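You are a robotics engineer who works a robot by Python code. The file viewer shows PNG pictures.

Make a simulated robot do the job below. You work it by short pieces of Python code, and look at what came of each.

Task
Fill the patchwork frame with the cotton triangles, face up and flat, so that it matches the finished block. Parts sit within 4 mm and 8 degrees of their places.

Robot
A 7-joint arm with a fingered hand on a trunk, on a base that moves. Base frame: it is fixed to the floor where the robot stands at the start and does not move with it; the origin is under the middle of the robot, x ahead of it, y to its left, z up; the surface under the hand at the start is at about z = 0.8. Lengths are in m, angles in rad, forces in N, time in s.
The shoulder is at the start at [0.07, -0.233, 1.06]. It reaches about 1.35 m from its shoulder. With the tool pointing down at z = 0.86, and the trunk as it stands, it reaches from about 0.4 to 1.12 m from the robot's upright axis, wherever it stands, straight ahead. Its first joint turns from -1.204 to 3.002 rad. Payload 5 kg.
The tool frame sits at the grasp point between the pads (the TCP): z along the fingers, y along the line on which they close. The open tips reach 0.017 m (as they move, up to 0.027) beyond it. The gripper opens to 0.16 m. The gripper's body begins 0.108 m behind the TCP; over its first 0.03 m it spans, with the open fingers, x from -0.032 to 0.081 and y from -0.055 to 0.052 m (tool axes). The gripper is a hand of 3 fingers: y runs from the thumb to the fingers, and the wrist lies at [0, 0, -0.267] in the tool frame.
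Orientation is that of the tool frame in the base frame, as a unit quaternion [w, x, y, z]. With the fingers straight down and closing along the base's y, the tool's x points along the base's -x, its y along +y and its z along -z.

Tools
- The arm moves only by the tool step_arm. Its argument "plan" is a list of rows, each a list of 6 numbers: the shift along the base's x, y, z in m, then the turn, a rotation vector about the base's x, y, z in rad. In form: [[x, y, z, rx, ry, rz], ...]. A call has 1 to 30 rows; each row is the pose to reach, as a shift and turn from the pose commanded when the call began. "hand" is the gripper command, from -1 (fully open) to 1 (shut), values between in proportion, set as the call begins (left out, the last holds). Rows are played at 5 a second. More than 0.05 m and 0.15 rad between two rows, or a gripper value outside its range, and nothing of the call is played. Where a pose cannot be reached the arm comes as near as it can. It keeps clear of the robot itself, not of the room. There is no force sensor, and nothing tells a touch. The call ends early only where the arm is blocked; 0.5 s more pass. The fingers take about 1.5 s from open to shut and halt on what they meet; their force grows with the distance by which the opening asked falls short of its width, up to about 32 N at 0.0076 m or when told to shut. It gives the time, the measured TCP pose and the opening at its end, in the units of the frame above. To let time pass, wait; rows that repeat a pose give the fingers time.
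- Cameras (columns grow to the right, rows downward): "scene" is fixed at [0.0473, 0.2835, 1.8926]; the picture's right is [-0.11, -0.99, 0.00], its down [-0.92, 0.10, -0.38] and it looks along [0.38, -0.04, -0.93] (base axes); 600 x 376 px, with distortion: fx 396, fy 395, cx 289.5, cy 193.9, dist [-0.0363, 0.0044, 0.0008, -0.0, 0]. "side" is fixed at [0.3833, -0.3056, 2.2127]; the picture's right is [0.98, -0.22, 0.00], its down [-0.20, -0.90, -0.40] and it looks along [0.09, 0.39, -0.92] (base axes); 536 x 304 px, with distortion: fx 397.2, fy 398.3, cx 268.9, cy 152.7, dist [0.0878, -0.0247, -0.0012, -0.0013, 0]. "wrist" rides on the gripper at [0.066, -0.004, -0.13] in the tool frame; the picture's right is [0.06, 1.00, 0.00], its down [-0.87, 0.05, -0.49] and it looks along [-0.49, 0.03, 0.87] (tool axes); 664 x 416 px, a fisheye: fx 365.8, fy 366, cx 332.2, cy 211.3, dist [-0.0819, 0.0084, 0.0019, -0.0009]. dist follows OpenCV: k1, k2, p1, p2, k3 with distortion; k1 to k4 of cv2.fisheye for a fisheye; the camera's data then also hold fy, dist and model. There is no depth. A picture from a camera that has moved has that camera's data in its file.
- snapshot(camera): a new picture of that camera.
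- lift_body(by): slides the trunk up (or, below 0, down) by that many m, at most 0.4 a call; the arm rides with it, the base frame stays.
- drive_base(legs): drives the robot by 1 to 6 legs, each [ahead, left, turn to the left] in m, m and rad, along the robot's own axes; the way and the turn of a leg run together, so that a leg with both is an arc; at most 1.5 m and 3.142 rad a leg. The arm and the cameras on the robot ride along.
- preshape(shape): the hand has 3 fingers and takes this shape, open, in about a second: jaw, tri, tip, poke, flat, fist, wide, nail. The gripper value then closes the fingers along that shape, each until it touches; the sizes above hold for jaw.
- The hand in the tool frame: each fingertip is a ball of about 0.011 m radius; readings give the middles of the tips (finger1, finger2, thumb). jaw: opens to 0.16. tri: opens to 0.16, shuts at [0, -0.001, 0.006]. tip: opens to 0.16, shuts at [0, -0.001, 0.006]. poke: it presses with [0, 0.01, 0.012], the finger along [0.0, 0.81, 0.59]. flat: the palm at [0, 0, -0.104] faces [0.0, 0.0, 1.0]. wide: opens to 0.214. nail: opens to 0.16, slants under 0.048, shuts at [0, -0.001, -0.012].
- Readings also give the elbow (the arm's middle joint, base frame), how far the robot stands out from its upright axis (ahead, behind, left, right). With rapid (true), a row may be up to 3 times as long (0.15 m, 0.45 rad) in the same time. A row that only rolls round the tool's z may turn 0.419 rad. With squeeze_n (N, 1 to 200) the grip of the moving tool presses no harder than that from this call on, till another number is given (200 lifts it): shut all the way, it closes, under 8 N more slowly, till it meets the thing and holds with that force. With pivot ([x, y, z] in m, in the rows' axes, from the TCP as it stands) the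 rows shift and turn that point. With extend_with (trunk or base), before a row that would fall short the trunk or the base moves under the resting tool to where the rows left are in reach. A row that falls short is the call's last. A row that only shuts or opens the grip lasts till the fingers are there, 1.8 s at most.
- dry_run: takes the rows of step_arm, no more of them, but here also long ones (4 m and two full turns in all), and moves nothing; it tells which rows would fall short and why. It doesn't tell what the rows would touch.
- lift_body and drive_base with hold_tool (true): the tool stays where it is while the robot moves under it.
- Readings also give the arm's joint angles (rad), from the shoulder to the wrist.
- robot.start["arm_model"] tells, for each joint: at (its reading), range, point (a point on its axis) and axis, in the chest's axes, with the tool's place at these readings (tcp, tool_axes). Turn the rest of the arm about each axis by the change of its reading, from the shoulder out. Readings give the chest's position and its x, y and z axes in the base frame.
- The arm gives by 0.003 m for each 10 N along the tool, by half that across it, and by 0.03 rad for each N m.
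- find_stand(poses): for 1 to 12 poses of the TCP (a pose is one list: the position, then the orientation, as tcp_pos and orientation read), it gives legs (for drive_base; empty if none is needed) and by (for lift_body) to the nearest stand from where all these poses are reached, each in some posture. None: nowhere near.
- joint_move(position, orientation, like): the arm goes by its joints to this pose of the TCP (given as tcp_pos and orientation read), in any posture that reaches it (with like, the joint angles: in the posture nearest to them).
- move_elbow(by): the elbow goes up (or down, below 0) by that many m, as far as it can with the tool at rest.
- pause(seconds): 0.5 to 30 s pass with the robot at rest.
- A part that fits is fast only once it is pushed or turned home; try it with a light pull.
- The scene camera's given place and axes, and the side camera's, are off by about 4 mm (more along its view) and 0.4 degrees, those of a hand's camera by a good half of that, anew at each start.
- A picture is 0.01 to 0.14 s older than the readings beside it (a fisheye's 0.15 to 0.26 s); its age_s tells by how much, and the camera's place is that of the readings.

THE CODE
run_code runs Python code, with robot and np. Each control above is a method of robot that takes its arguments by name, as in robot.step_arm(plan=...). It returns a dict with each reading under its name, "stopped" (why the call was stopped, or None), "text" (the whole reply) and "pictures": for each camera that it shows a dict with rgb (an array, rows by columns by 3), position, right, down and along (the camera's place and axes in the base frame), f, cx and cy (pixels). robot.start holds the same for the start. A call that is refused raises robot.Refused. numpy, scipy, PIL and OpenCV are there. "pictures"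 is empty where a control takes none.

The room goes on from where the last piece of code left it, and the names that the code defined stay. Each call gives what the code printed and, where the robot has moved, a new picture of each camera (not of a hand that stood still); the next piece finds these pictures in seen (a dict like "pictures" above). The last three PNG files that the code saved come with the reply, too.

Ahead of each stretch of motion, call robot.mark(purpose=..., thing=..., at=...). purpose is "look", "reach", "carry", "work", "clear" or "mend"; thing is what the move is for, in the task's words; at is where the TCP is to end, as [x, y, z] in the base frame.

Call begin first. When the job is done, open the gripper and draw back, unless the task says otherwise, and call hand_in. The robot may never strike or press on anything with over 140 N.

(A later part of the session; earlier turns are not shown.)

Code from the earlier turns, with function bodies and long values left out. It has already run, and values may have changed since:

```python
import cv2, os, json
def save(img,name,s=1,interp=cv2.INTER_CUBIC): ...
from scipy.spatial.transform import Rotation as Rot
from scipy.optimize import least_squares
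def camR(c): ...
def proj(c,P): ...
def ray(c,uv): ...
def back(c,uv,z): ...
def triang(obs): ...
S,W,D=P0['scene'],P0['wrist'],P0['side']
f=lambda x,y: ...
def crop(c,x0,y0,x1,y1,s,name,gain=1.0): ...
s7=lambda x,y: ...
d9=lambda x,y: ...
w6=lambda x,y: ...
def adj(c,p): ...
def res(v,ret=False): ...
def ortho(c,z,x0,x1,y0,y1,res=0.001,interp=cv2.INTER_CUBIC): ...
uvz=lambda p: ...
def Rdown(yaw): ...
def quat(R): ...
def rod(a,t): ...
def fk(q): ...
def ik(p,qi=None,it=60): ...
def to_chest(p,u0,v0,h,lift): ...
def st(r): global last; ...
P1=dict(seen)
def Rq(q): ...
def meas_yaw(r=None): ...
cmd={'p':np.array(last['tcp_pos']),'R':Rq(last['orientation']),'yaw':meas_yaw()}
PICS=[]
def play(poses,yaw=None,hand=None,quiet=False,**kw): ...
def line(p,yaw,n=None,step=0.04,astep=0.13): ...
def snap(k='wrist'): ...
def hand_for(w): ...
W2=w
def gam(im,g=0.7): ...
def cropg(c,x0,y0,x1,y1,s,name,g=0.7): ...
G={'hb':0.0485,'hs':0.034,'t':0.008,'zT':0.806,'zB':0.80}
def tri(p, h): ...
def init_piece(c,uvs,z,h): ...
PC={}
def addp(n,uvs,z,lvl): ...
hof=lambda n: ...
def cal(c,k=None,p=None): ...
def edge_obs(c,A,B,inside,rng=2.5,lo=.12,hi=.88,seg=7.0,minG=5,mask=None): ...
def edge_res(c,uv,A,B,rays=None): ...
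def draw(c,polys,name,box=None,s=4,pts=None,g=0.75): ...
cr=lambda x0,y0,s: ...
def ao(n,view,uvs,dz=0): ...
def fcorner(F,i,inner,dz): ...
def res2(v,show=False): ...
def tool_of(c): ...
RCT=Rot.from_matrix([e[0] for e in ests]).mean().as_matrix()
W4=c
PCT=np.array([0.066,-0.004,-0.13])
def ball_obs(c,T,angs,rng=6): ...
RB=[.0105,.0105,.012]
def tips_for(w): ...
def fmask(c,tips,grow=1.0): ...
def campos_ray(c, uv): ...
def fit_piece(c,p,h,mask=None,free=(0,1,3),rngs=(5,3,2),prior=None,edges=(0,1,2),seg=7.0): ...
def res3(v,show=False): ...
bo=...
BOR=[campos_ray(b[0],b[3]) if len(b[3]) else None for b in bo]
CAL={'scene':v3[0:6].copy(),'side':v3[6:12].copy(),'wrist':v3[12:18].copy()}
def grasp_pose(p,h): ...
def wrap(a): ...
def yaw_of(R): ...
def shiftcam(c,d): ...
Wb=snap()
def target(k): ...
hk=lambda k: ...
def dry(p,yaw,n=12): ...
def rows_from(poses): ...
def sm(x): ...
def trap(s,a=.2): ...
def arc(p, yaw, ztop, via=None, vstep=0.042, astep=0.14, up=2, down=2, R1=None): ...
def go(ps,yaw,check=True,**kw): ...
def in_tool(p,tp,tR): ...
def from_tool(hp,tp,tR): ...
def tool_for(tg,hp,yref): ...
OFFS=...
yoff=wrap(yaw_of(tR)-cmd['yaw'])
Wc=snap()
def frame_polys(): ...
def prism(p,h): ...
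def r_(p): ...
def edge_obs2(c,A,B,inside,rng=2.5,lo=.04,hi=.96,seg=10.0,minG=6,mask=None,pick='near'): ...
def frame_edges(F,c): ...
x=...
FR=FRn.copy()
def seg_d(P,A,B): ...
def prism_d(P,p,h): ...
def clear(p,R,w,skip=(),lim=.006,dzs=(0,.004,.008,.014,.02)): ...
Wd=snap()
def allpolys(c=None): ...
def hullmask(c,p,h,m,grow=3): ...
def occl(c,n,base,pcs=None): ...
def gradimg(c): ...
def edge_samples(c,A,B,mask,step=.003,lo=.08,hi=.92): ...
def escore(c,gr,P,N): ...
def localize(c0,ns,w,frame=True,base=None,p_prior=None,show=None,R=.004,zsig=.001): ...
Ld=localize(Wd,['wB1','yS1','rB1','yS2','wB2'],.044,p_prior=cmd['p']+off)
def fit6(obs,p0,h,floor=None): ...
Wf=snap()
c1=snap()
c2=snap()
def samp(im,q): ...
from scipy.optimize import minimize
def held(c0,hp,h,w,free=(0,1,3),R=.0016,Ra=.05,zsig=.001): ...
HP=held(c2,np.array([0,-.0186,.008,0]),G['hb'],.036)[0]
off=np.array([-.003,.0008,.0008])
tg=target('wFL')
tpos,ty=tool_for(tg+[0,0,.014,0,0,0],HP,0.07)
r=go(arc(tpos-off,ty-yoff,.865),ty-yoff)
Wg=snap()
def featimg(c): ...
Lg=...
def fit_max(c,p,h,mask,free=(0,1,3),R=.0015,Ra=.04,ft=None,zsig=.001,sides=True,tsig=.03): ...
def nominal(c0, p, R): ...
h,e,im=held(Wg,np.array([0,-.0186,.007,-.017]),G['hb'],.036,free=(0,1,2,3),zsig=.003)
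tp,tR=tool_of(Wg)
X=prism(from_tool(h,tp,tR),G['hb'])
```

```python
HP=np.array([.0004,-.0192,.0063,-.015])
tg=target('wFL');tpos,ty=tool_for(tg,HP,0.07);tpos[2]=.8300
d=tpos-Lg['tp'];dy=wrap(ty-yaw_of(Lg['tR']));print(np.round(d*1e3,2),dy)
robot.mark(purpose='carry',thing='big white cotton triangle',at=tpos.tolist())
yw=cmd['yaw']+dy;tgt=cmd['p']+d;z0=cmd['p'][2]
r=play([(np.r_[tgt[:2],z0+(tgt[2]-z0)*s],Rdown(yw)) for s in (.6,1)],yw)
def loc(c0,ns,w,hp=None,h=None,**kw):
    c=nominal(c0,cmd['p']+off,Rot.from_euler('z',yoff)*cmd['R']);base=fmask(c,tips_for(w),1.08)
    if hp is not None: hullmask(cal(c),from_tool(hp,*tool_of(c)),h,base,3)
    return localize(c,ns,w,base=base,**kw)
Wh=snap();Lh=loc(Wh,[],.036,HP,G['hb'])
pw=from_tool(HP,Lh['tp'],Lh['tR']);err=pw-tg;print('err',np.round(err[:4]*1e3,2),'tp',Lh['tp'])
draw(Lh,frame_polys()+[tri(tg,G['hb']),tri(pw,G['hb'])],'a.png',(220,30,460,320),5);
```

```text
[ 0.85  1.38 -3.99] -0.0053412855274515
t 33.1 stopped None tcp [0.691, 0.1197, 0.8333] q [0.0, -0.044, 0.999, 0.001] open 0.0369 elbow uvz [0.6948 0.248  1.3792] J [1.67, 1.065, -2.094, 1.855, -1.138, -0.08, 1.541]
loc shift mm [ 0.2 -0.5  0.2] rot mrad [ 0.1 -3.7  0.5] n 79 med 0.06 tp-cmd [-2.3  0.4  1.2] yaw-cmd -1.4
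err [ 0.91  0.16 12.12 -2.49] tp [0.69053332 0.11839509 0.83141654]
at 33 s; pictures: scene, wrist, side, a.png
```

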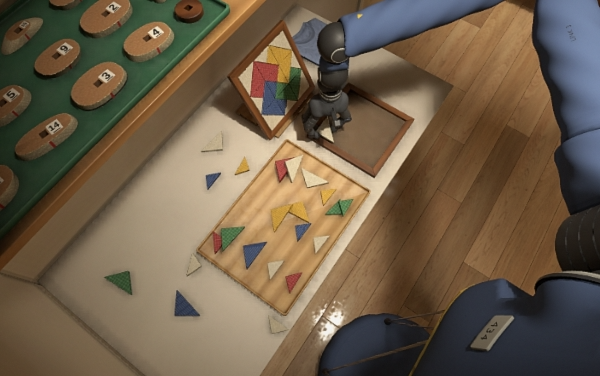

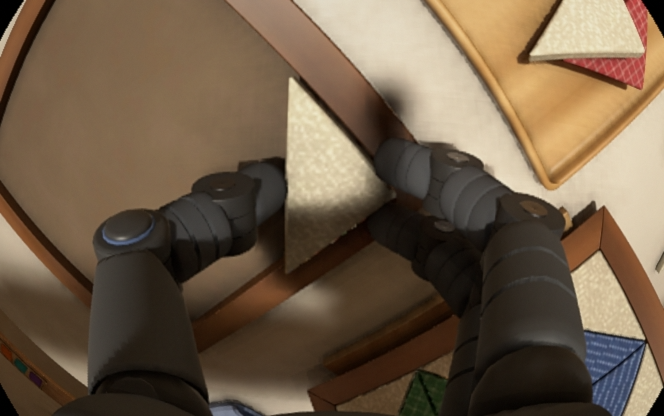

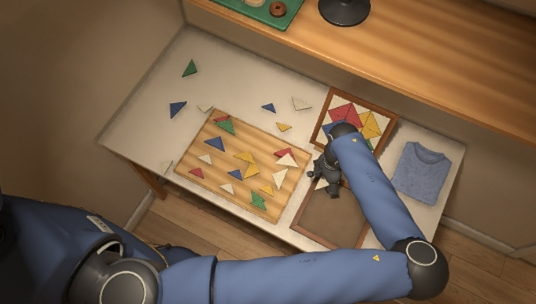

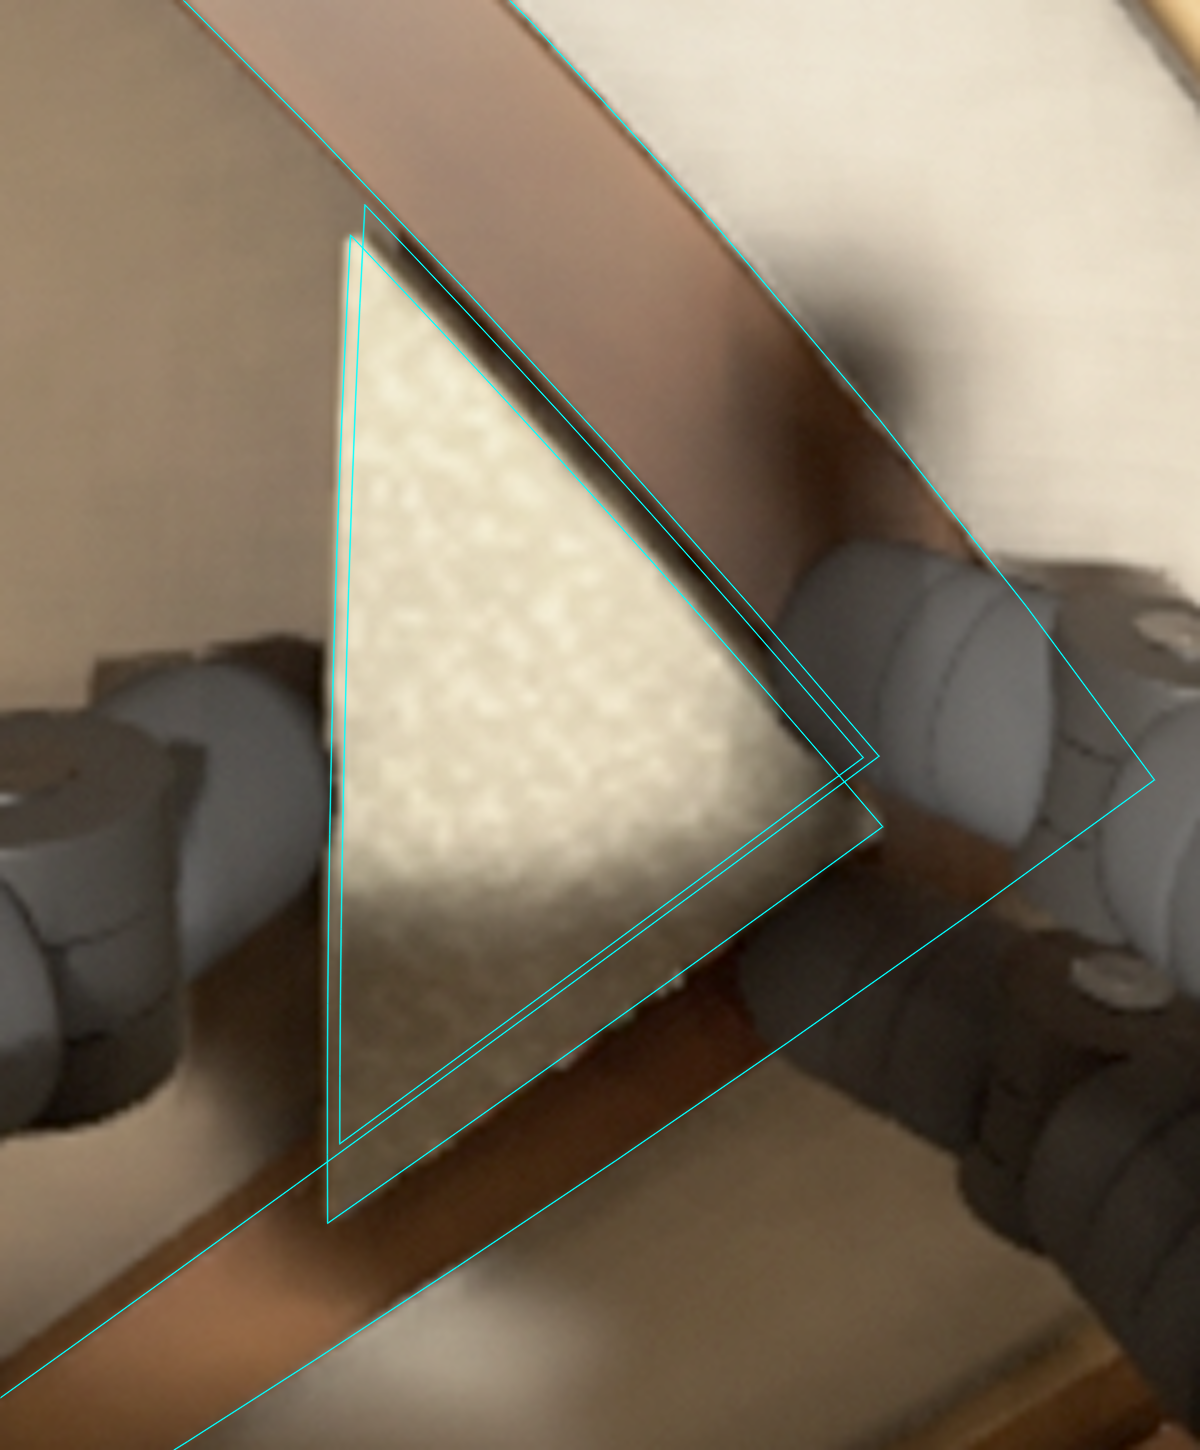

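```python
for c_ in (seen['wrist'],snap()):
    L_=loc(c_,[],.036,HP,G['hb']);pw=from_tool(HP,L_['tp'],L_['tR']);print('err',np.round((pw-tg)[:4]*1e3,2))
```

```text
loc shift mm [ 0.2 -0.5  0.1] rot mrad [ 0.1 -3.8  0.5] n 78 med 0.06 tp-cmd [-2.3  0.4  1.2] yaw-cmd -1.3
err [ 0.9   0.15 12.11 -2.47]
loc shift mm [ 0.2 -0.4  0.2] rot mrad [ 0.  -3.4  0.5] n 77 med 0.06 tp-cmd [-2.3  0.4  1.2] yaw-cmd -1.4
err [ 0.92  0.17 12.13 -2.53]
at 33 s; pictures: none, as the robot has not moved
```

```python
r=play([(cmd['p']+[-.0011,-.0003,-.0012],Rdown(cmd['yaw']+.002))],cmd['yaw']+.002)
Wh=snap();Lh=loc(Wh,[],.036,HP,G['hb']);pw=from_tool(HP,Lh['tp'],Lh['tR']);err=pw-tg;print('err',np.round(err[:4]*1e3,2),'tp',Lh['tp'])
if np.linalg.norm(err[:2])<.0007:
    robot.mark(purpose='clear',thing='big white cotton triangle',at=Lh['tp'].tolist())
    r=play([(cmd['p'],cmd['R'])],hand=hand_for(.046));print(r['fingertips'])
    Wi=snap();Li=loc(Wi,[],.046)
    p,e,n=fit_max(Li,tg,G['hb'],Li['base'],R=.002);print('placed err',np.round((p-tg)[:4]*1e3,2),e,n)
    draw(Li,frame_polys()+[tri(p,G['hb'])],'a.png',(220,30,460,320),5);
```

```text
t 33.5 stopped None tcp [0.6906, 0.1195, 0.8323] q [0.001, -0.042, 0.999, 0.002] open 0.0372 elbow uvz [0.6957 0.2487 1.3805] J [1.669, 1.066, -2.093, 1.859, -1.134, -0.082, 1.543]
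loc shift mm [ 1.6 -0.2  1.6] rot mrad [ 4.  -0.3 -0.2] n 56 med 0.07 tp-cmd [-1.3  1.1  2.5] yaw-cmd -2.1
err [ 0.79  0.59 12.1  -1.23] tp [0.69040707 0.11880468 0.83147801]
at 34 s; pictures: scene, wrist, side
```

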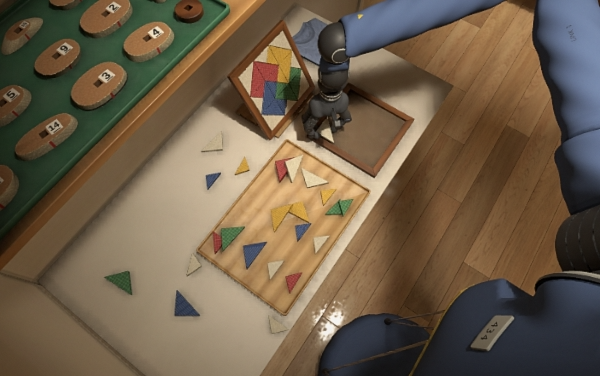

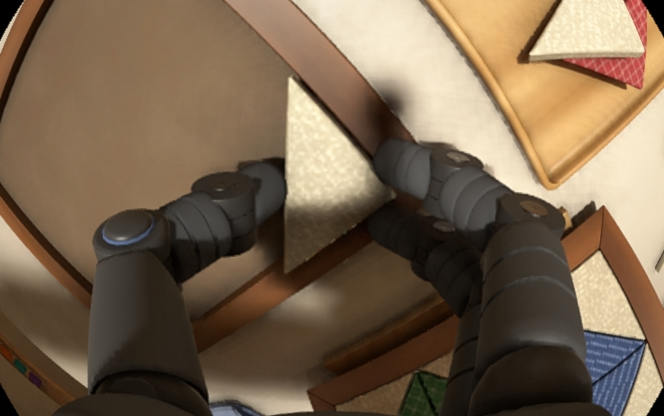

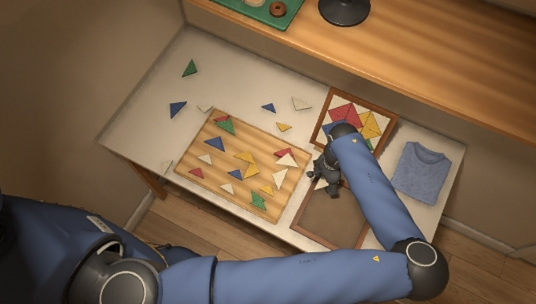

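```python
Wh1=PICS[-3][1];Wh2=seen['wrist']
for c_ in (Wh,Wh2):
    L_=loc(c_,[],.036,HP,G['hb']);print([(e[0],len(e[3])) for e in L_['EE']])
def flow(a,b,box):
    x0,y0,x1,y1=box;A=cv2.cvtColor(a['rgb'],cv2.COLOR_RGB2GRAY).astype(np.float32);B=cv2.cvtColor(b['rgb'],cv2.COLOR_RGB2GRAY).astype(np.float32)
    M=np.array([[1,0,x0],[0,1,y0]],np.float32)
    try: _,M=cv2.findTransformECC(A[y0:y1,x0:x1],B,M,cv2.MOTION_TRANSLATION,(3,50,1e-5),None,3)
    except Exception as e: return None
    return np.round(M[:,2]-[x0,y0],2)
boxes={'tray corner':(530,160,575,195),'red':(610,50,650,100),'white tip':(515,45,550,75),'model':(590,320,650,370),'model corner':(300,375,345,410),'frameNR':(2,120,40,230),'held top':(280,70,300,100),'held bottom':(275,245,300,280),'finger1':(370,130,420,190),'thumb':(235,160,285,215),'knuckle':(490,190,560,235)}
for k,b in boxes.items(): print(k,flow(Wg,Wh1,b),flow(Wh1,Wh2,b))
for c_ in (Wg,Wh1,Wh2): print(tool_of(c_)[0],np.round(tool_of(c_)[1][:2,2]*1e3,1))
save(np.hstack([draw(cal(c_),[],None,(340,100,460,260),5,g=.6) for c_ in (Wg,Wh1,Wh2)]),'a.png')
```

```text
loc shift mm [ 1.6 -0.2  1.6] rot mrad [ 4.  -0.3 -0.2] n 56 med 0.07 tp-cmd [-1.3  1.1  2.5] yaw-cmd -2.1
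[('F11', 13), ('F10', 12), ('F21', 6), ('F20', 17), ('F31', 8)]
loc shift mm [ 1.6 -0.2  1.6] rot mrad [ 3.8 -0.4 -0.2] n 56 med 0.09 tp-cmd [-1.3  1.1  2.4] yaw-cmd -2.1
[('F11', 13), ('F10', 12), ('F21', 6), ('F20', 17), ('F31', 8)]
tray corner [ 0.9  -0.64] [-0.52 -0.14]
red [ 1.6  -1.92] [-0.34 -0.39]
white tip [ 0.49 -2.42] [-0.39 -0.34]
model [1.33 1.27] [-0.2  -0.07]
model corner [-1.4   0.76] [-0.55  0.17]
frameNR [-2.95  0.08] [-1.17  0.61]
held top [-0.57  0.03] [-0.6  0.1]
held bottom [-0.31 -0.18] [-0.92 -0.01]
finger1 [-0.18  0.2 ] [-0.64  0.17]
thumb [-0.6   0.18] [-0.76  0.15]
knuckle [-0.04  0.02] [-0.04  0.03]
[0.68860026 0.11854161 0.83412319] [0.2 1.1]
[0.69164273 0.11918395 0.83229825] [1.2 2. ]
[0.69067482 0.11911446 0.83179107] [2.2 4.5]
at 34 s; pictures: a.png
```

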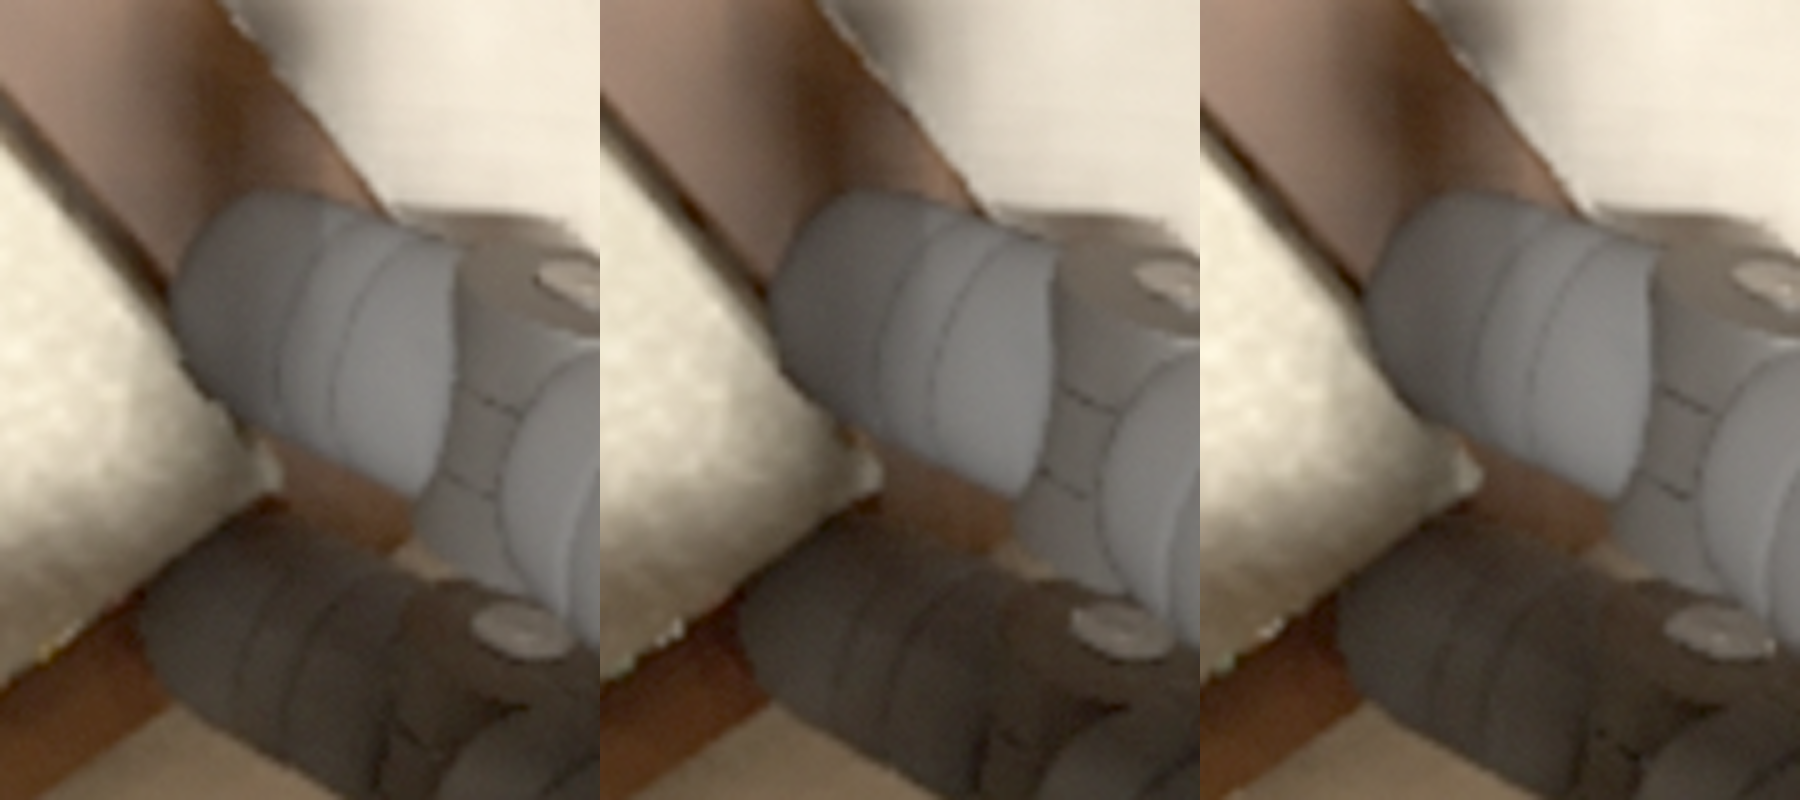

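```python
cmdW={'W2':np.array([0.484,0.346,0.90]),'W4':np.array([0.4836866,0.34038504,0.8385]),'Wb':tool_of(Wb)[0]-OFFS[2],'Wc':tool_of(Wc)[0]+x[19:22]-OFFS[3],'Wd':Ld['tp']-np.array([-3,.4,1.2])*1e-3,'Wg':Lg['tp']-np.array([-3.3,.2,-.2])*1e-3}
PC['wB3o']={'p':np.array([0.46787,0.3299,.813,.932,0,0]),'lvl':'T'}
GV=[('W0',W,.1597,['rB1','wB1','yS2','wB3o'],None),('W1',P1['wrist'],.1598,['rB1','wB1','yS2','wB3o'],None),('W2',W2,.09,['rB1','wB1','wB3o','bS1','wS2'],None),('W4',W4,.055,['rB1','wB3o','bS1','wS2'],None),('Wb',Wb,.034,['rB1','bS1'],None),
('Wc',Wc,-.006,[],None),('Wd',Wd,.044,['wB1','yS1','yS2','gS2'],None),('Wg',Wg,.036,[],HP),('Wh',Wh1,.036,[],HP)]
keep=PC.pop('wB3');GE=[];GX=[]
for nm,c_,w_,ns,hp in GV:
    base=fmask(c_,tips_for(w_),1.25 if w_>.1 else 1.1)
    if hp is not None: hullmask(cal(c_),from_tool(hp,*tool_of(c_)),G['hb'],base,3)
    print(nm,end=' ');L_=localize(c_,ns,w_,base=base,frame=nm not in('W4','Wb'),R=.003);GX.append(L_['x'])
    E_=[]
    for n_,A,B,uv,rc in L_['EE']:
        if n_[0]=='F': E_.append(('F',int(n_[1]),int(n_[2]),uv,rc))
        else: X=tri(PC[n_]['p'],hof(n_));E_.append((n_,int(np.argmin(np.linalg.norm(X-A,axis=1))),0,uv,rc))
    GE.append(E_)
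PC['wB3']=keep;gn=sorted({e[0] for E_ in GE for e in E_}-{'F'});cal0=CAL['wrist'].copy();nv=len(GV)
def resg(v,show=False):
    cp=v[:6];hb,hs,t,zT,zB=v[6:11];F=np.r_[v[11:17],.0085];of=v[17:20];dv=v[20:20+6*nv].reshape(nv,6);pp=v[20+6*nv:].reshape(-1,3);r=[]
    for vi,(nm,c_,w_,ns,hp) in enumerate(GV):
        cc=adj(cal(c_,'wrist',cp),dv[vi]);Rc=camR(cc);tp,tR=tool_of(c_);Rd=Rot.from_rotvec(dv[vi,3:]).as_matrix();c00=cal(c_,'wrist',cp)['position'];tp2=cc['position']+Rd@(tp-c00);tR2=Rd@tR
        for n_,i,inn,uv,rc in GE[vi]:
            if n_=='F': A,B=fcorner(F,i,inn,0),fcorner(F,(i+1)%4,inn,0)
            else:
                q=pp[gn.index(n_)];X=tri([q[0],q[1],{'T':zT,'T2':zT+t,'B':zB}[PC[n_]['lvl']],q[2]],hb if n_[1]=='B' else hs);A,B=X[i],X[(i+1)%3]
            e=edge_res(cc,uv,A,B,rc@Rc);r.append(e/(.2 if n_=='F' else .35)/np.sqrt(max(1,len(e)/3)))
        r+=[(tp2-tp)/.0012,dv[vi,3:]/.003,tR2[:2,2]/.003]
        if nm in cmdW: r.append((tp2-cmdW[nm]-of)/.0007)
        if nm=='Wh': r.append([(tp2[2]-.017-F[5]+.0001)/.0003])
        if show: print(nm,np.round((tp2-tp)*1e3,1),np.round(dv[vi,3:]*1e3,1),'tilt',np.round(tR2[:2,2]*1e3,1),np.round((tp2-cmdW[nm])*1e3,1) if nm in cmdW else '',np.round(tp2,4))
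    for (c,T,i,q),rc in zip(bo,BOR):
        if len(q)<8: continue
        cc=cal(c,'wrist',cp);p,R=tool_of(c);e=(np.linalg.norm(np.cross(rc@camR(cc),p+R@T-cc['position']),axis=1)-RB[i])*1e3;r.append(e/(0.3*np.sqrt(len(e)/3)))
    r+=[cp[:3]/np.array([.002,.002,.004]),cp[3:]/.004,[(t-.009)/.0005]]
    return np.concatenate(r)
v0=np.r_[cal0,G['hb'],G['hs'],.009,.813,.809,FR[:6],off,np.ravel(GX),np.array([PC[n]['p'][[0,1,3]] for n in gn]).ravel()]
og_=least_squares(resg,v0,loss='soft_l1',x_scale=1e-3,max_nfev=12);vg=og_.x;resg(vg,True);sd=np.sqrt(np.diag(np.linalg.inv(og_.jac.T@og_.jac)))
print(og_.cost,len(og_.fun))
for a,b,nm in ((0,6,'cam'),(6,11,'hb hs t zT zB'),(11,17,'frame'),(17,20,'off')): print(nm,np.round(vg[a:b]*1e3,2),np.round(sd[a:b]*1e3,2))
```

```text
W0 loc shift mm [-0.2  0.1  0.9] rot mrad [-0.4 -2.5  1.2] n 110 med 0.14 tp-cmd [-105.7   45.5  274.9] yaw-cmd -90.5
W1 loc shift mm [ 1.1  1.5 -0.1] rot mrad [-3.2 -0.1 -0.2] n 112 med 0.14 tp-cmd [-105.3   51.4  273.8] yaw-cmd -82.7
W2 loc shift mm [-0.4  0.3 -0.5] rot mrad [-0.1  0.4 -0.1] n 98 med 0.28 tp-cmd [-211.5  229.6   71.9] yaw-cmd -722.7
W4 loc shift mm [-0.4 -1.   0.8] rot mrad [0.  3.7 0.1] n 105 med 0.3 tp-cmd [-212.1  223.    10.8] yaw-cmd -732.4
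Wb loc shift mm [-0.6 -0.6 -0.2] rot mrad [-0.   2.3 -0.1] n 45 med 0.19 tp-cmd [-212.3  228.3   -6.1] yaw-cmd -732.6
Wc loc shift mm [-0.9  0.1 -0.3] rot mrad [-0.4 -1.4  0.2] n 90 med 0.07 tp-cmd [-2.9 -0.2  9. ] yaw-cmd -23.4
Wd loc shift mm [-4.  -1.2 -0.8] rot mrad [-0.9 -6.9 -1.2] n 117 med 0.2 tp-cmd [-164.7   79.6   28.3] yaw-cmd -765.9
Wg loc shift mm [ 0.5 -1.6 -0.2] rot mrad [-0.4 -1.2  2. ] n 79 med 0.1 tp-cmd [-2.5 -0.7  5. ] yaw-cmd -0.5
Wh loc shift mm [-1.3 -0.9 -0.4] rot mrad [-0.2 -0.5  0.5] n 74 med 0.07 tp-cmd [-1.4  0.6  2.9] yaw-cmd -3.1
W0 [ 0.1  1.  -0.2] [-0.4 -1.6  0. ] tilt [0.2 0.8]  [0.5861 0.1641 1.1028]
W1 [ 0.9  1.  -0.5] [ 0.2  0.5 -1.6] tilt [-3.3  1.4]  [0.5863 0.1691 1.1024]
W2 [ 0.5  0.5 -0.5] [-2.5  0.6  0.4] tilt [ 1.5 -3. ] [-2.9  1.5  1. ] [0.4811 0.3475 0.901 ]
W4 [ 0.  -1.2  0.8] [-1.1  1.4  1.2] tilt [ 0.3 -0.8] [-3.1  0.1  1.5] [0.4806 0.3405 0.84  ]
Wb [ 0.2 -0.8 -0. ] [ 0.   0.6 -0.3] tilt [-0.7 -1.5] [-2.5  1.1  1.9] [0.4806 0.3458 0.8232]
Wc [-0.5  0.8  0.2] [ 0.5  0.  -1.5] tilt [-0.6  0.5] [-2.8  1.3 -0.5] [0.6891 0.1183 0.8385]
Wd [-2.  -1.   0.3] [ 2.6 -0.4 -1.2] tilt [ 5.5 -1.2] [-2.   0.8  1.9] [0.5282 0.1977 0.8581]
Wg [ 0.8 -0.7  0.4] [0.4 1.1 1.1] tilt [-0.9  1.6] [-2.6  1.2  0.3] [0.6894 0.1179 0.8345]
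Wh [-0.8  0.1 -0.5] [-1.8  0.8 -0.9] tilt [0.4 0.2]  [0.6909 0.1193 0.8318]
180.86811030279557 1165
cam [ 0.9  -0.53 -5.09  0.03 -0.4   1.91] [0.26 0.21 0.22 1.2  1.39 1.  ]
hb hs t zT zB [ 47.88  33.39  10.64 813.02 808.39] [0.14 0.17 0.4  0.75 1.37]
frame [ 6.9848e+02  7.8000e-01 -7.1096e+02  2.4983e+02  2.1071e+02  8.1331e+02] [0.7  0.72 1.68 0.64 0.55 0.72]
off [-2.69  1.04  1.12] [0.59 0.62 0.65]
at 34 s; pictures: none, as the robot has not moved
```

```python
CAL['wrist']=vg[:6].copy();G.update(hb=.0479,hs=.0333,t=.010,zT=.8133,zB=.8093,zF=.8143);FR=np.r_[vg[11:17],.009];off=np.array([-.0027,.0010,.0006]);A_=0.0700
for n,q in zip(gn,vg[20+6*nv:].reshape(-1,3)): PC[n]['p'][[0,1,3]]=q
PC.pop('wB3o');PC.pop('wB1')
for n in PC:
    if PC[n]['lvl']: PC[n]['p'][2]={'T':G['zT'],'T2':G['zT']+.010,'B':G['zB']}[PC[n]['lvl']]
PC['rB2']['p']=PC['rB1']['p']-[0,0,.010,0,0,0]
tg=target('wFL')
for z_ in (.0055,.0065,.0075):
    h,e,im=held(Wg,np.array([0,-.019,z_,-.015]),G['hb'],.036,R=.002);print(np.round(h[:4]*1e3,1),e)
HP=held(Wg,np.array([0,-.019,.0063,-.015]),G['hb'],.036,R=.002)[0][:4];HP[0]=.5*HP[0]+.5*(-HP[3]*G['hb']);print(HP)
tpos,ty=tool_for(tg,HP,0.07);tpos[2]=FR[5]+.017+.0008
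cmdg=cmdW['Wg'];oo_=np.array([.6894,.1179,.8345])-cmdg;tgt=tpos-oo_;print(tpos,tgt-cmd['p'])
robot.mark(purpose='carry',thing='big white cotton triangle',at=tpos.tolist())
yw=ty-yoff
r=play([(np.r_[cmd['p'][:2],tgt[2]],Rdown(yw)),(tgt,Rdown(yw))],yw)
Wh=snap();Lh=loc(Wh,[],.036,HP,G['hb']);pw=from_tool(HP,Lh['tp'],Lh['tR']);err=pw-tg;print('err',np.round(err[:4]*1e3,2),'tp',Lh['tp'])
for k in ('held top','finger1','thumb'): print(k,flow(Wg,Wh,boxes[k]))
if np.linalg.norm(err[:2])<.0007:
    robot.mark(purpose='clear',thing='big white cotton triangle',at=Lh['tp'].tolist())
    r=play([(cmd['p'],cmd['R'])],hand=hand_for(.046));print(r['fingertips'])
    Wi=snap();Li=loc(Wi,[],.046)
    p,e,n=fit_max(Li,tg,G['hb'],Li['base'],R=.002);print('placed err',np.round((p-tg)[:4]*1e3,2),e,n)
    draw(Li,frame_polys()+[tri(p,G['hb'])],'a.png',(220,30,460,320),5);
```

```text
[ -0.3 -19.4   5.5 -17.3] 0.372
[ -0.8 -19.4   6.5 -16.9] 0.375
[ -1.3 -19.4   7.5 -16.7] 0.369
[ 3.49435544e-05 -1.94254473e-02  6.30000000e-03 -1.66905471e-02]
[0.68933741 0.11955153 0.83111262] [0.00023387 0.0006032  0.00178792]
t 34.2 stopped None tcp [0.6905, 0.1197, 0.8325] q [0.001, -0.042, 0.999, 0.001] open 0.037 elbow uvz [0.6915 0.2493 1.3798] J [1.67, 1.065, -2.093, 1.857, -1.138, -0.082, 1.543]
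loc shift mm [0.5 0.2 0.3] rot mrad [ 4.6 -0.1 -4.5] n 58 med 0.05 tp-cmd [-2.2  1.5  0.9] yaw-cmd -6.4
err [ 0.39  0.24 11.03 -4.54] tp [0.68981359 0.11976977 0.83172354]
held top [-1.09  0.4 ]
finger1 [-1.23  1.02]
thumb [-1.04  0.03]
t 35.3 stopped None tcp [0.6906, 0.1197, 0.8325] q [0.001, -0.043, 0.999, 0.001] open 0.0445 elbow uvz [0.6915 0.2493 1.3798] J [1.67, 1.065, -2.093, 1.857, -1.14, -0.08, 1.543]
[[0.0153, 0.0309, 0.0061], [-0.0151, 0.0322, 0.0059], [0.0003, -0.0352, 0.0054]]
loc shift mm [0.1 1.4 0.2] rot mrad [ 0.2  0.1 -3.2] n 81 med 0.1 tp-cmd [-2.6  2.2  0.8] yaw-cmd -5.1
placed err [-0.68  0.34  0.   -5.59] 0.39225840638971476 [124, 88, 62]
at 35 s; pictures: scene, wrist, side, a.png
```

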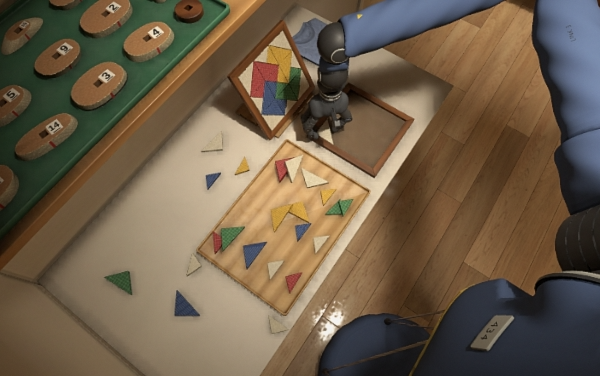

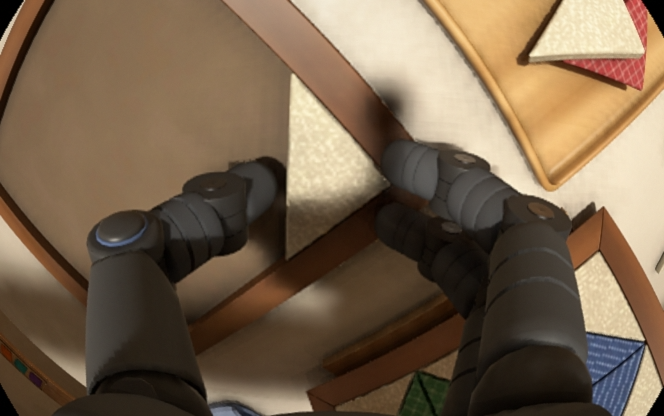

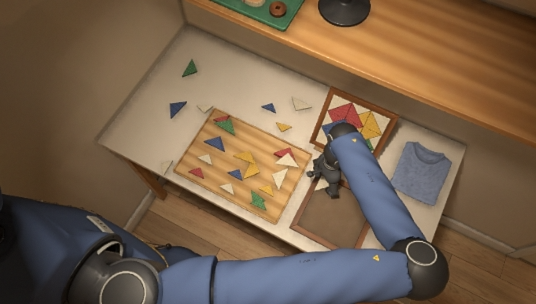

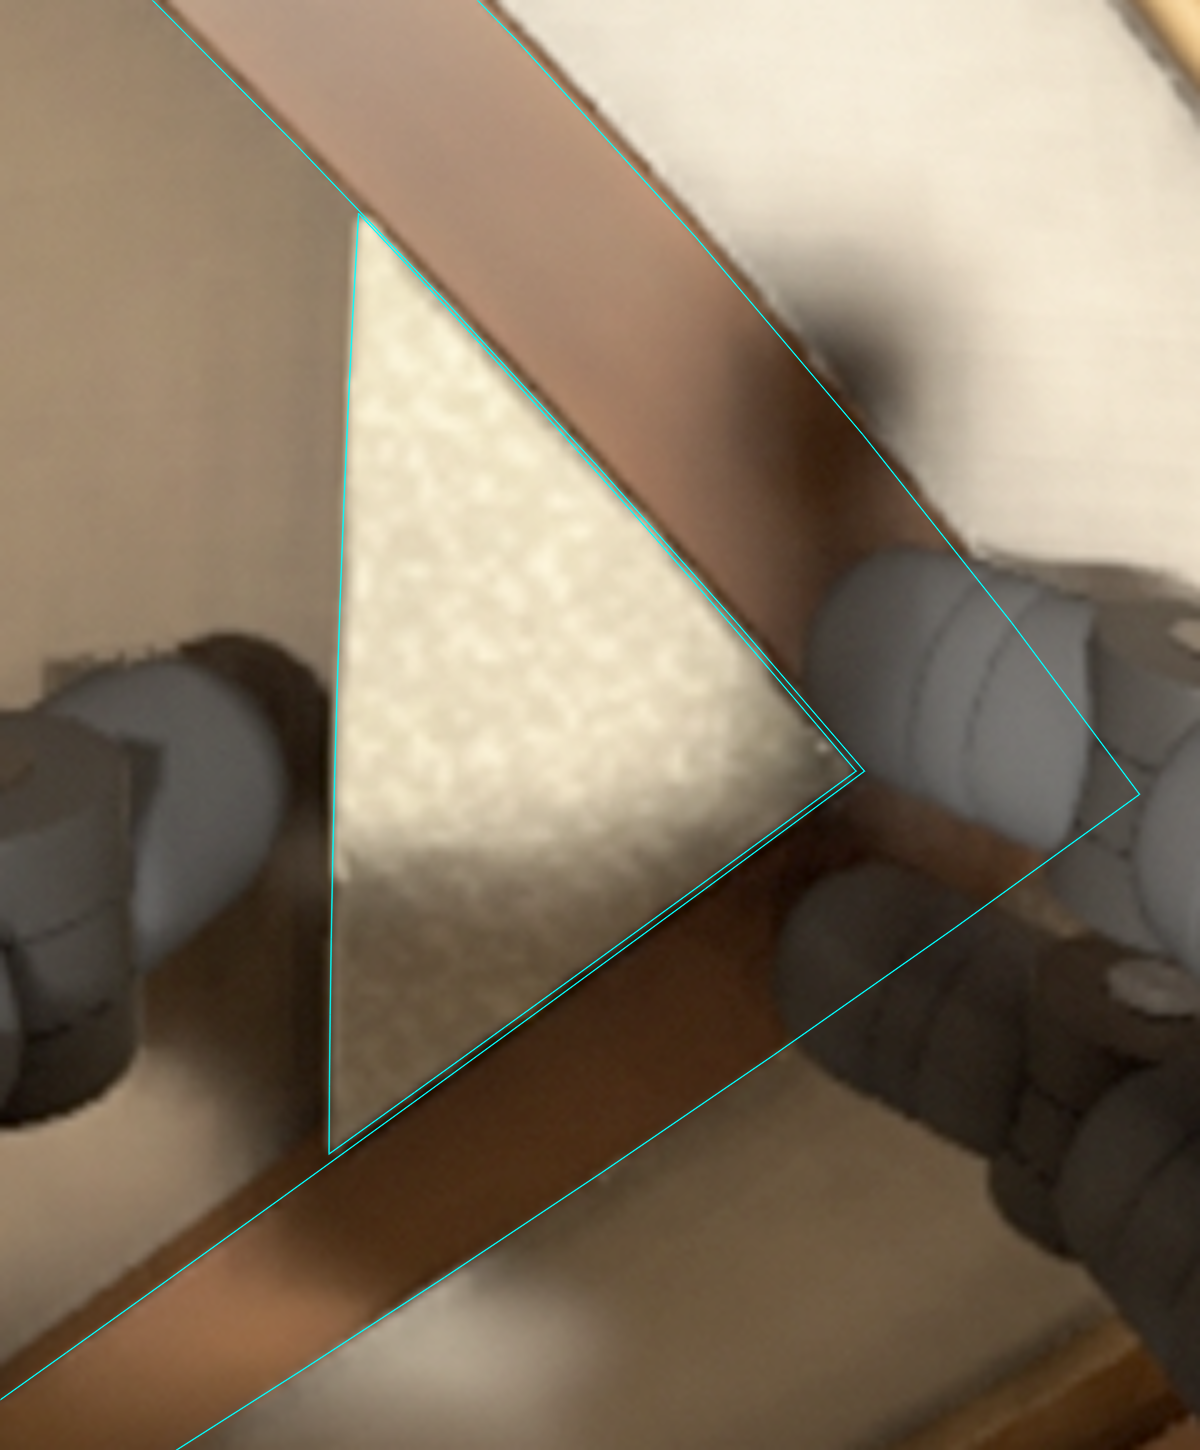

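```python
G['z0']=0.7995
def fpt(i,inn,dz):
    P=fcorner(FR,i,inn,0)
    if dz: P[2]=FR[5]-FR[6] if inn else G['z0']
    return P
def frame_edges2(c):
    E=[];ctr=np.array([FR[0],FR[1],FR[5]])
    for i in range(4):
        j=(i+1)%4;A,B=fpt(i,1,0),fpt(j,1,0);nin=ctr-(A+B)/2;nin/=np.linalg.norm(nin);dv=c['position']-A;s=dv@nin/dv[2]
        if s>.25 or s<.03: E.append((i,1,0))
        elif s>.03: E.append((i,1,1))
        s=(c['position']-fpt(i,0,0))@nin/dv[2]
        if s>-.02 or s<-.25: E.append((i,0,0))
        if s<=-.02: E.append((i,0,1))
    return E
def localize(c0,ns,w,frame=True,base=None,R=.003,sig=(.0012,.0012,.0009),rsig=.003,verbose=True):
    cc=cal(c0);L=[]
    for n in ns:
        X=tri(PC[n]['p'],hof(n));m=occl(cc,n,base)
        L+=[(n,X[i],X[(i+1)%3],X.mean(0),m,'first',.45) for i in range(3)]
    if frame:
        m=base.copy()
        for k,v_ in PC.items():
            if v_.get('in'): hullmask(cc,v_['p'],hof(k),m,4)
        for i,inn,dz in frame_edges2(cc): L.append(('F%d%d%d'%(i,inn,dz),fpt(i,inn,dz),fpt((i+1)%4,inn,dz),np.array([FR[0],FR[1],FR[5]]),m if inn else base,'near',.25 if not dz else .4))
    sp=[edge_samples(cc,l[1],l[2],l[4]) for l in L];P=np.vstack([s[0] for s in sp]);N=np.vstack([s[1] for s in sp]);gr=gradimg(cc)
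    g=np.arange(-R,R+1e-9,.0005);best=max((escore(shiftcam(cc,[a,b,0]),gr,P,N)-.01*(a*a+b*b)/4e-6,a,b) for a in g for b in g)
    x=np.r_[best[1],best[2],0,0,0,0];tp,tR=tool_of(c0)
    def mk(x):  # x: shift of the TCP, turn about the TCP
        Rd=Rot.from_rotvec(x[3:]).as_matrix();c2=dict(cc);c2['right'],c2['down'],c2['along']=camR(cc)@Rd.T;c2['position']=tp+x[:3]+Rd@(cc['position']-tp);c2['tp']=tp+x[:3];c2['tR']=Rd@tR;return c2
    for rng in (3,2,1.5):
        c1=mk(x);EE=[]
        for nm,A,B,ins,m,pk,sg in L:
            uv=edge_obs2(c1,A,B,ins,rng=rng,mask=m,lo=.07,hi=.93,seg=8,minG=4,pick=pk)
            if len(uv): EE.append((nm,A,B,uv,campos_ray(c1,uv),sg))
        def rs(x):
            c2=mk(x);Rc=camR(c2)
            return np.concatenate([edge_res(c2,uv,A,B,rc@Rc)/sg/np.sqrt(max(1,len(uv)/4)) for nm,A,B,uv,rc,sg in EE]+[x[:3]/np.array(sig),x[3:]/rsig])
        oo=least_squares(rs,x,loss='soft_l1' if rng==3 else 'cauchy',f_scale=.8,x_scale=1e-3);x=oo.x
    c2=mk(x);c2['base']=base;c2['EE']=EE;c2['x']=x
    es=[edge_res(c2,e[3],e[1],e[2]) for e in EE];e=np.concatenate(es)
    c2['sd']=np.sqrt(np.diag(np.linalg.inv(oo.jac.T@oo.jac+np.diag(1/np.r_[np.array(sig)*3,[rsig*3]*3]**2))))
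    if verbose: print('loc',np.round(x*1e3,1),'sd',np.round(c2['sd'][:3]*1e3,2),'n',len(e),'med',round(float(np.median(np.abs(e))),2),[(k[0],len(r_),round(float(np.median(r_)),1)) for k,r_ in zip(EE,es) if k[0][0]=='F' and verbose>1])
    return c2
def locraw(c0,ns,w,hp=None,h=None,**kw):
    base=fmask(c0,tips_for(w),1.1)
    if hp is not None: hullmask(cal(c0),from_tool(hp,*tool_of(c0)),h,base,3)
    return localize(c0,ns,w,base=base,**kw)
print(locraw(Wd,['yS1','yS2'],.044,verbose=2)['tp'],locraw(Wg,[],.036,HP,G['hb'],verbose=2)['tp'],locraw(Wh1,[],.036,HP,G['hb'],verbose=2)['tp'],locraw(Wh2,[],.036,HP,G['hb'],verbose=2)['tp'],locraw(Wh,[],.036,HP,G['hb'],verbose=2)['tp'])
PC['wB1']={'p':tg.copy(),'lvl':None,'in':'wFL'}
Li=loc(Wi,[],.046,verbose=2);print(Li['tp'])
for fr in ((0,1,3),(0,1,2,3)):
    p,e,n=fit_max(Li,tg,G['hb'],Li['base'],R=.002,free=fr,sides=False,zsig=.003);print('placed err',np.round((p-tg)[:4]*1e3,2),e,n)
p,e,n=fit_max(Li,tg,G['hb'],Li['base'],R=.002,sides=False);PC['wB1']['p']=p
draw(Li,frame_polys()+[tri(p,G['hb'])],'a.png',(220,30,460,320),5);
```

```text
loc [-1.7 -1.   0.9  4.3  2.8 -1.8] sd [0.43 0.39 0.4 ] n 103 med 0.3 [('F210', 5, 0.2), ('F200', 6, -0.2), ('F310', 17, -0.1), ('F300', 18, 0.3), ('F301', 20, -0.7)]
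loc [ 0.7 -0.7  0.4  0.7  1.2  2. ] sd [0.24 0.19 0.29] n 95 med 0.11 [('F010', 11, 0.0), ('F110', 14, -0.0), ('F100', 12, -0.0), ('F210', 6, 0.0), ('F200', 16, 0.0), ('F310', 19, 0.1), ('F301', 17, -0.2)]
loc [-1.3 -0.1  0.3  1.4  1.6  1.6] sd [0.27 0.18 0.42] n 74 med 0.08 [('F010', 1, 0.3), ('F110', 13, -0.0), ('F100', 12, -0.0), ('F210', 5, 0.0), ('F200', 17, 0.0), ('F310', 9, 0.1), ('F301', 17, -0.2)]
loc [-0.5  0.3  0.6  3.2  2.5  1.7] sd [0.3  0.21 0.48] n 73 med 0.07 [('F110', 13, 0.0), ('F100', 12, 0.0), ('F210', 5, 0.1), ('F200', 17, -0.0), ('F310', 9, 0.0), ('F301', 17, -0.1)]
loc [-2.1  0.4  0.4  6.2  0.3  0.9] sd [0.29 0.21 0.49] n 73 med 0.07 [('F010', 1, 0.2), ('F110', 13, -0.0), ('F100', 12, -0.0), ('F210', 5, 0.1), ('F200', 17, 0.0), ('F310', 9, 0.1), ('F301', 16, -0.2)]
[0.52849117 0.19766829 0.85859991] [0.68928142 0.11787412 0.83453988] [0.69030987 0.11910641 0.83258798] [0.69022387 0.1194483  0.83241233] [0.68934897 0.11956246 0.83220673]
loc [ 0.3  0.2  0.9  6.   1.1 -0.8] sd [0.26 0.2  0.45] n 75 med 0.05 [('F110', 13, 0.0), ('F100', 11, 0.0), ('F210', 7, -0.0), ('F200', 18, -0.0), ('F310', 9, 0.0), ('F301', 17, -0.1)]
[0.68954138 0.11955424 0.83227984]
placed err [-0.21 -0.46  0.   -5.48] 0.42934137816127205 [62, 88, 62]
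placed err [-0.81 -0.51  1.27 -4.72] 0.4390101168451326 [62, 88, 62]
at 35 s; pictures: a.png
```

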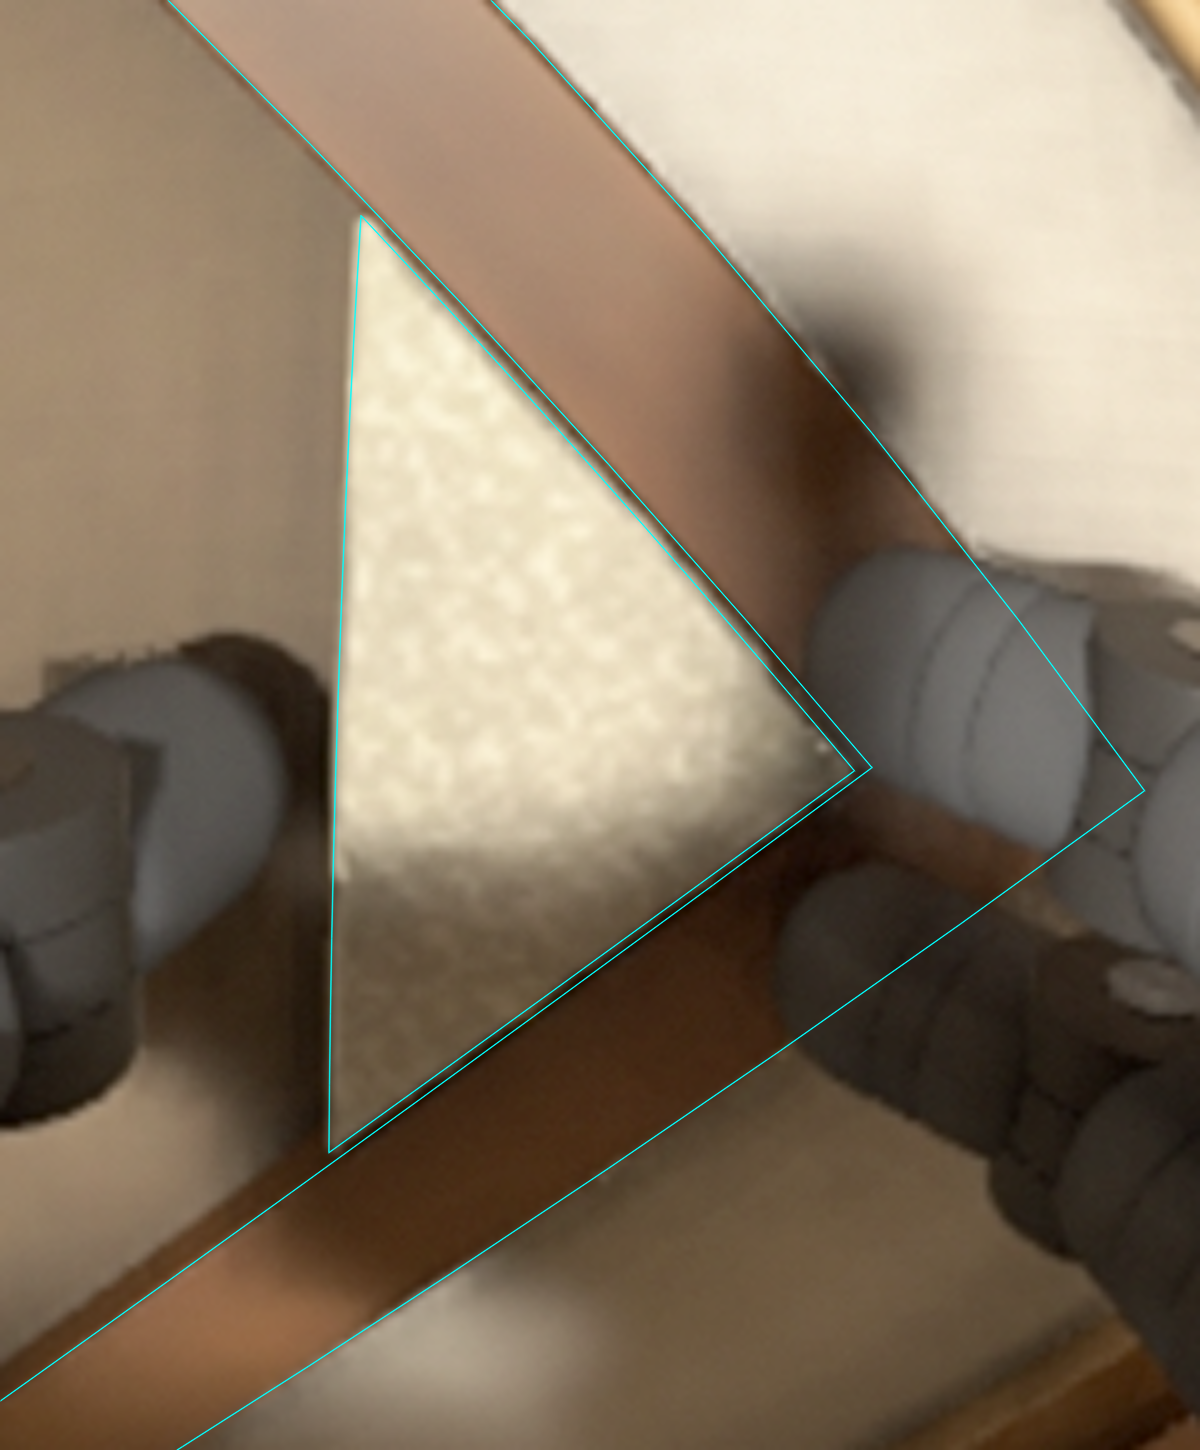

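```python
off=np.array([-.0027,.0010,.0013]);CUR={}
ALLV=[]
def look(w,tag=''):
    c=snap();c['cmd']=(cmd['p'].copy(),cmd['R']);c['w']=w;c['PC']={k:{'p':v_['p'].copy(),'in':v_.get('in')} for k,v_ in PC.items()};c['tag']=tag;ALLV.append(c);return c
def wopen(n): return hof(n)-.0115
def near_yaw(y,lo=-1.6):
    return (y-lo)%(2*np.pi)+lo
def approach(n,ztop=.866,extra=.010,hz=.024,via=None,yawlo=-1.6,thing=None,R1=None,gp=None,gy=None):
    if gp is None:
        gp,gy=grasp_pose(PC[n]['p'],hof(n));gy=near_yaw(gy,yawlo);gp[2]=PC[n]['p'][2]+.008
    p=gp+[0,0,hz];w=wopen(n)+extra;CUR.update(n=n,w=w,gy=gy)
    robot.mark(purpose='reach',thing=thing or nice(n),at=gp.tolist())
    ps=arc(p-off,gy-yoff,max(ztop,p[2]-off[2]),via=via,R1=R1);t=robot.dry_run(plan=rows_from(ps))['text']
    if not t.startswith('every'): raise RuntimeError(t)
    r=go(ps,gy-yoff,check=False,hand=hand_for(w));CUR['hov']=look(w,'hover');return CUR['hov']
def nice(n): return {'B':'big','S':'small'}[n[1]]+' '+{'w':'white','r':'red','g':'green','b':'blue','y':'yellow'}[n[0]]+' cotton triangle'
def nomcam(c0,w):
    c=nominal(c0,cmd['p']+off,Rot.from_euler('z',yoff)*cmd['R']);L=cal(c);L['tp'],L['tR']=tool_of(c);L['base']=fmask(c,tips_for(w),1.08);return L
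def measure(n,R=.003,Ra=.06,name='a.png'):
    L=nomcam(CUR['hov'],CUR['w']);m=occl(L,n,L['base']);ft=featimg(L)
    p,e,k=fit_max(L,PC[n]['p'],hof(n),m,R=R,Ra=Ra,ft=ft);pz,ez,_=fit_max(L,p,hof(n),m,R=.0008,Ra=.01,ft=ft,free=(0,1,2,3),zsig=.003)
    print(n,'moved',np.round((p-PC[n]['p'])[:4]*1e3,1),round(e,3),k,'z by size',round((pz[2]-p[2])*1e3,1));PC[n]['p']=p;CUR['L']=L
    gp,gy=grasp_pose(p,hof(n));gp[2]=p[2]+.008;print('clear',clear(gp,Rdown(gy),CUR['w'],skip=(n,),lim=.003))
    return draw(L,allpolys(L),name,(100,0,580,340),3)
robot.mark(purpose='clear',thing='big white cotton triangle',at=(cmd['p']+off+[0,0,.03]).tolist())
approach('wB2',ztop=.872,hz=.03);measure('wB2');
```

```text
t 38.0 stopped None tcp [0.5305, 0.179, 0.8527] q [0.0, -0.486, 0.874, -0.001] open 0.0457 elbow uvz [0.6322 0.3267 1.3959] J [1.714, 0.883, -2.128, 2.098, -1.141, -0.145, 1.012]
wB2 moved [ -1.   -5.4   0.  -61.2] 0.296 [123, 88, 61] z by size -2.9
clear {}
at 38 s; pictures: scene, wrist, side, a.png
```

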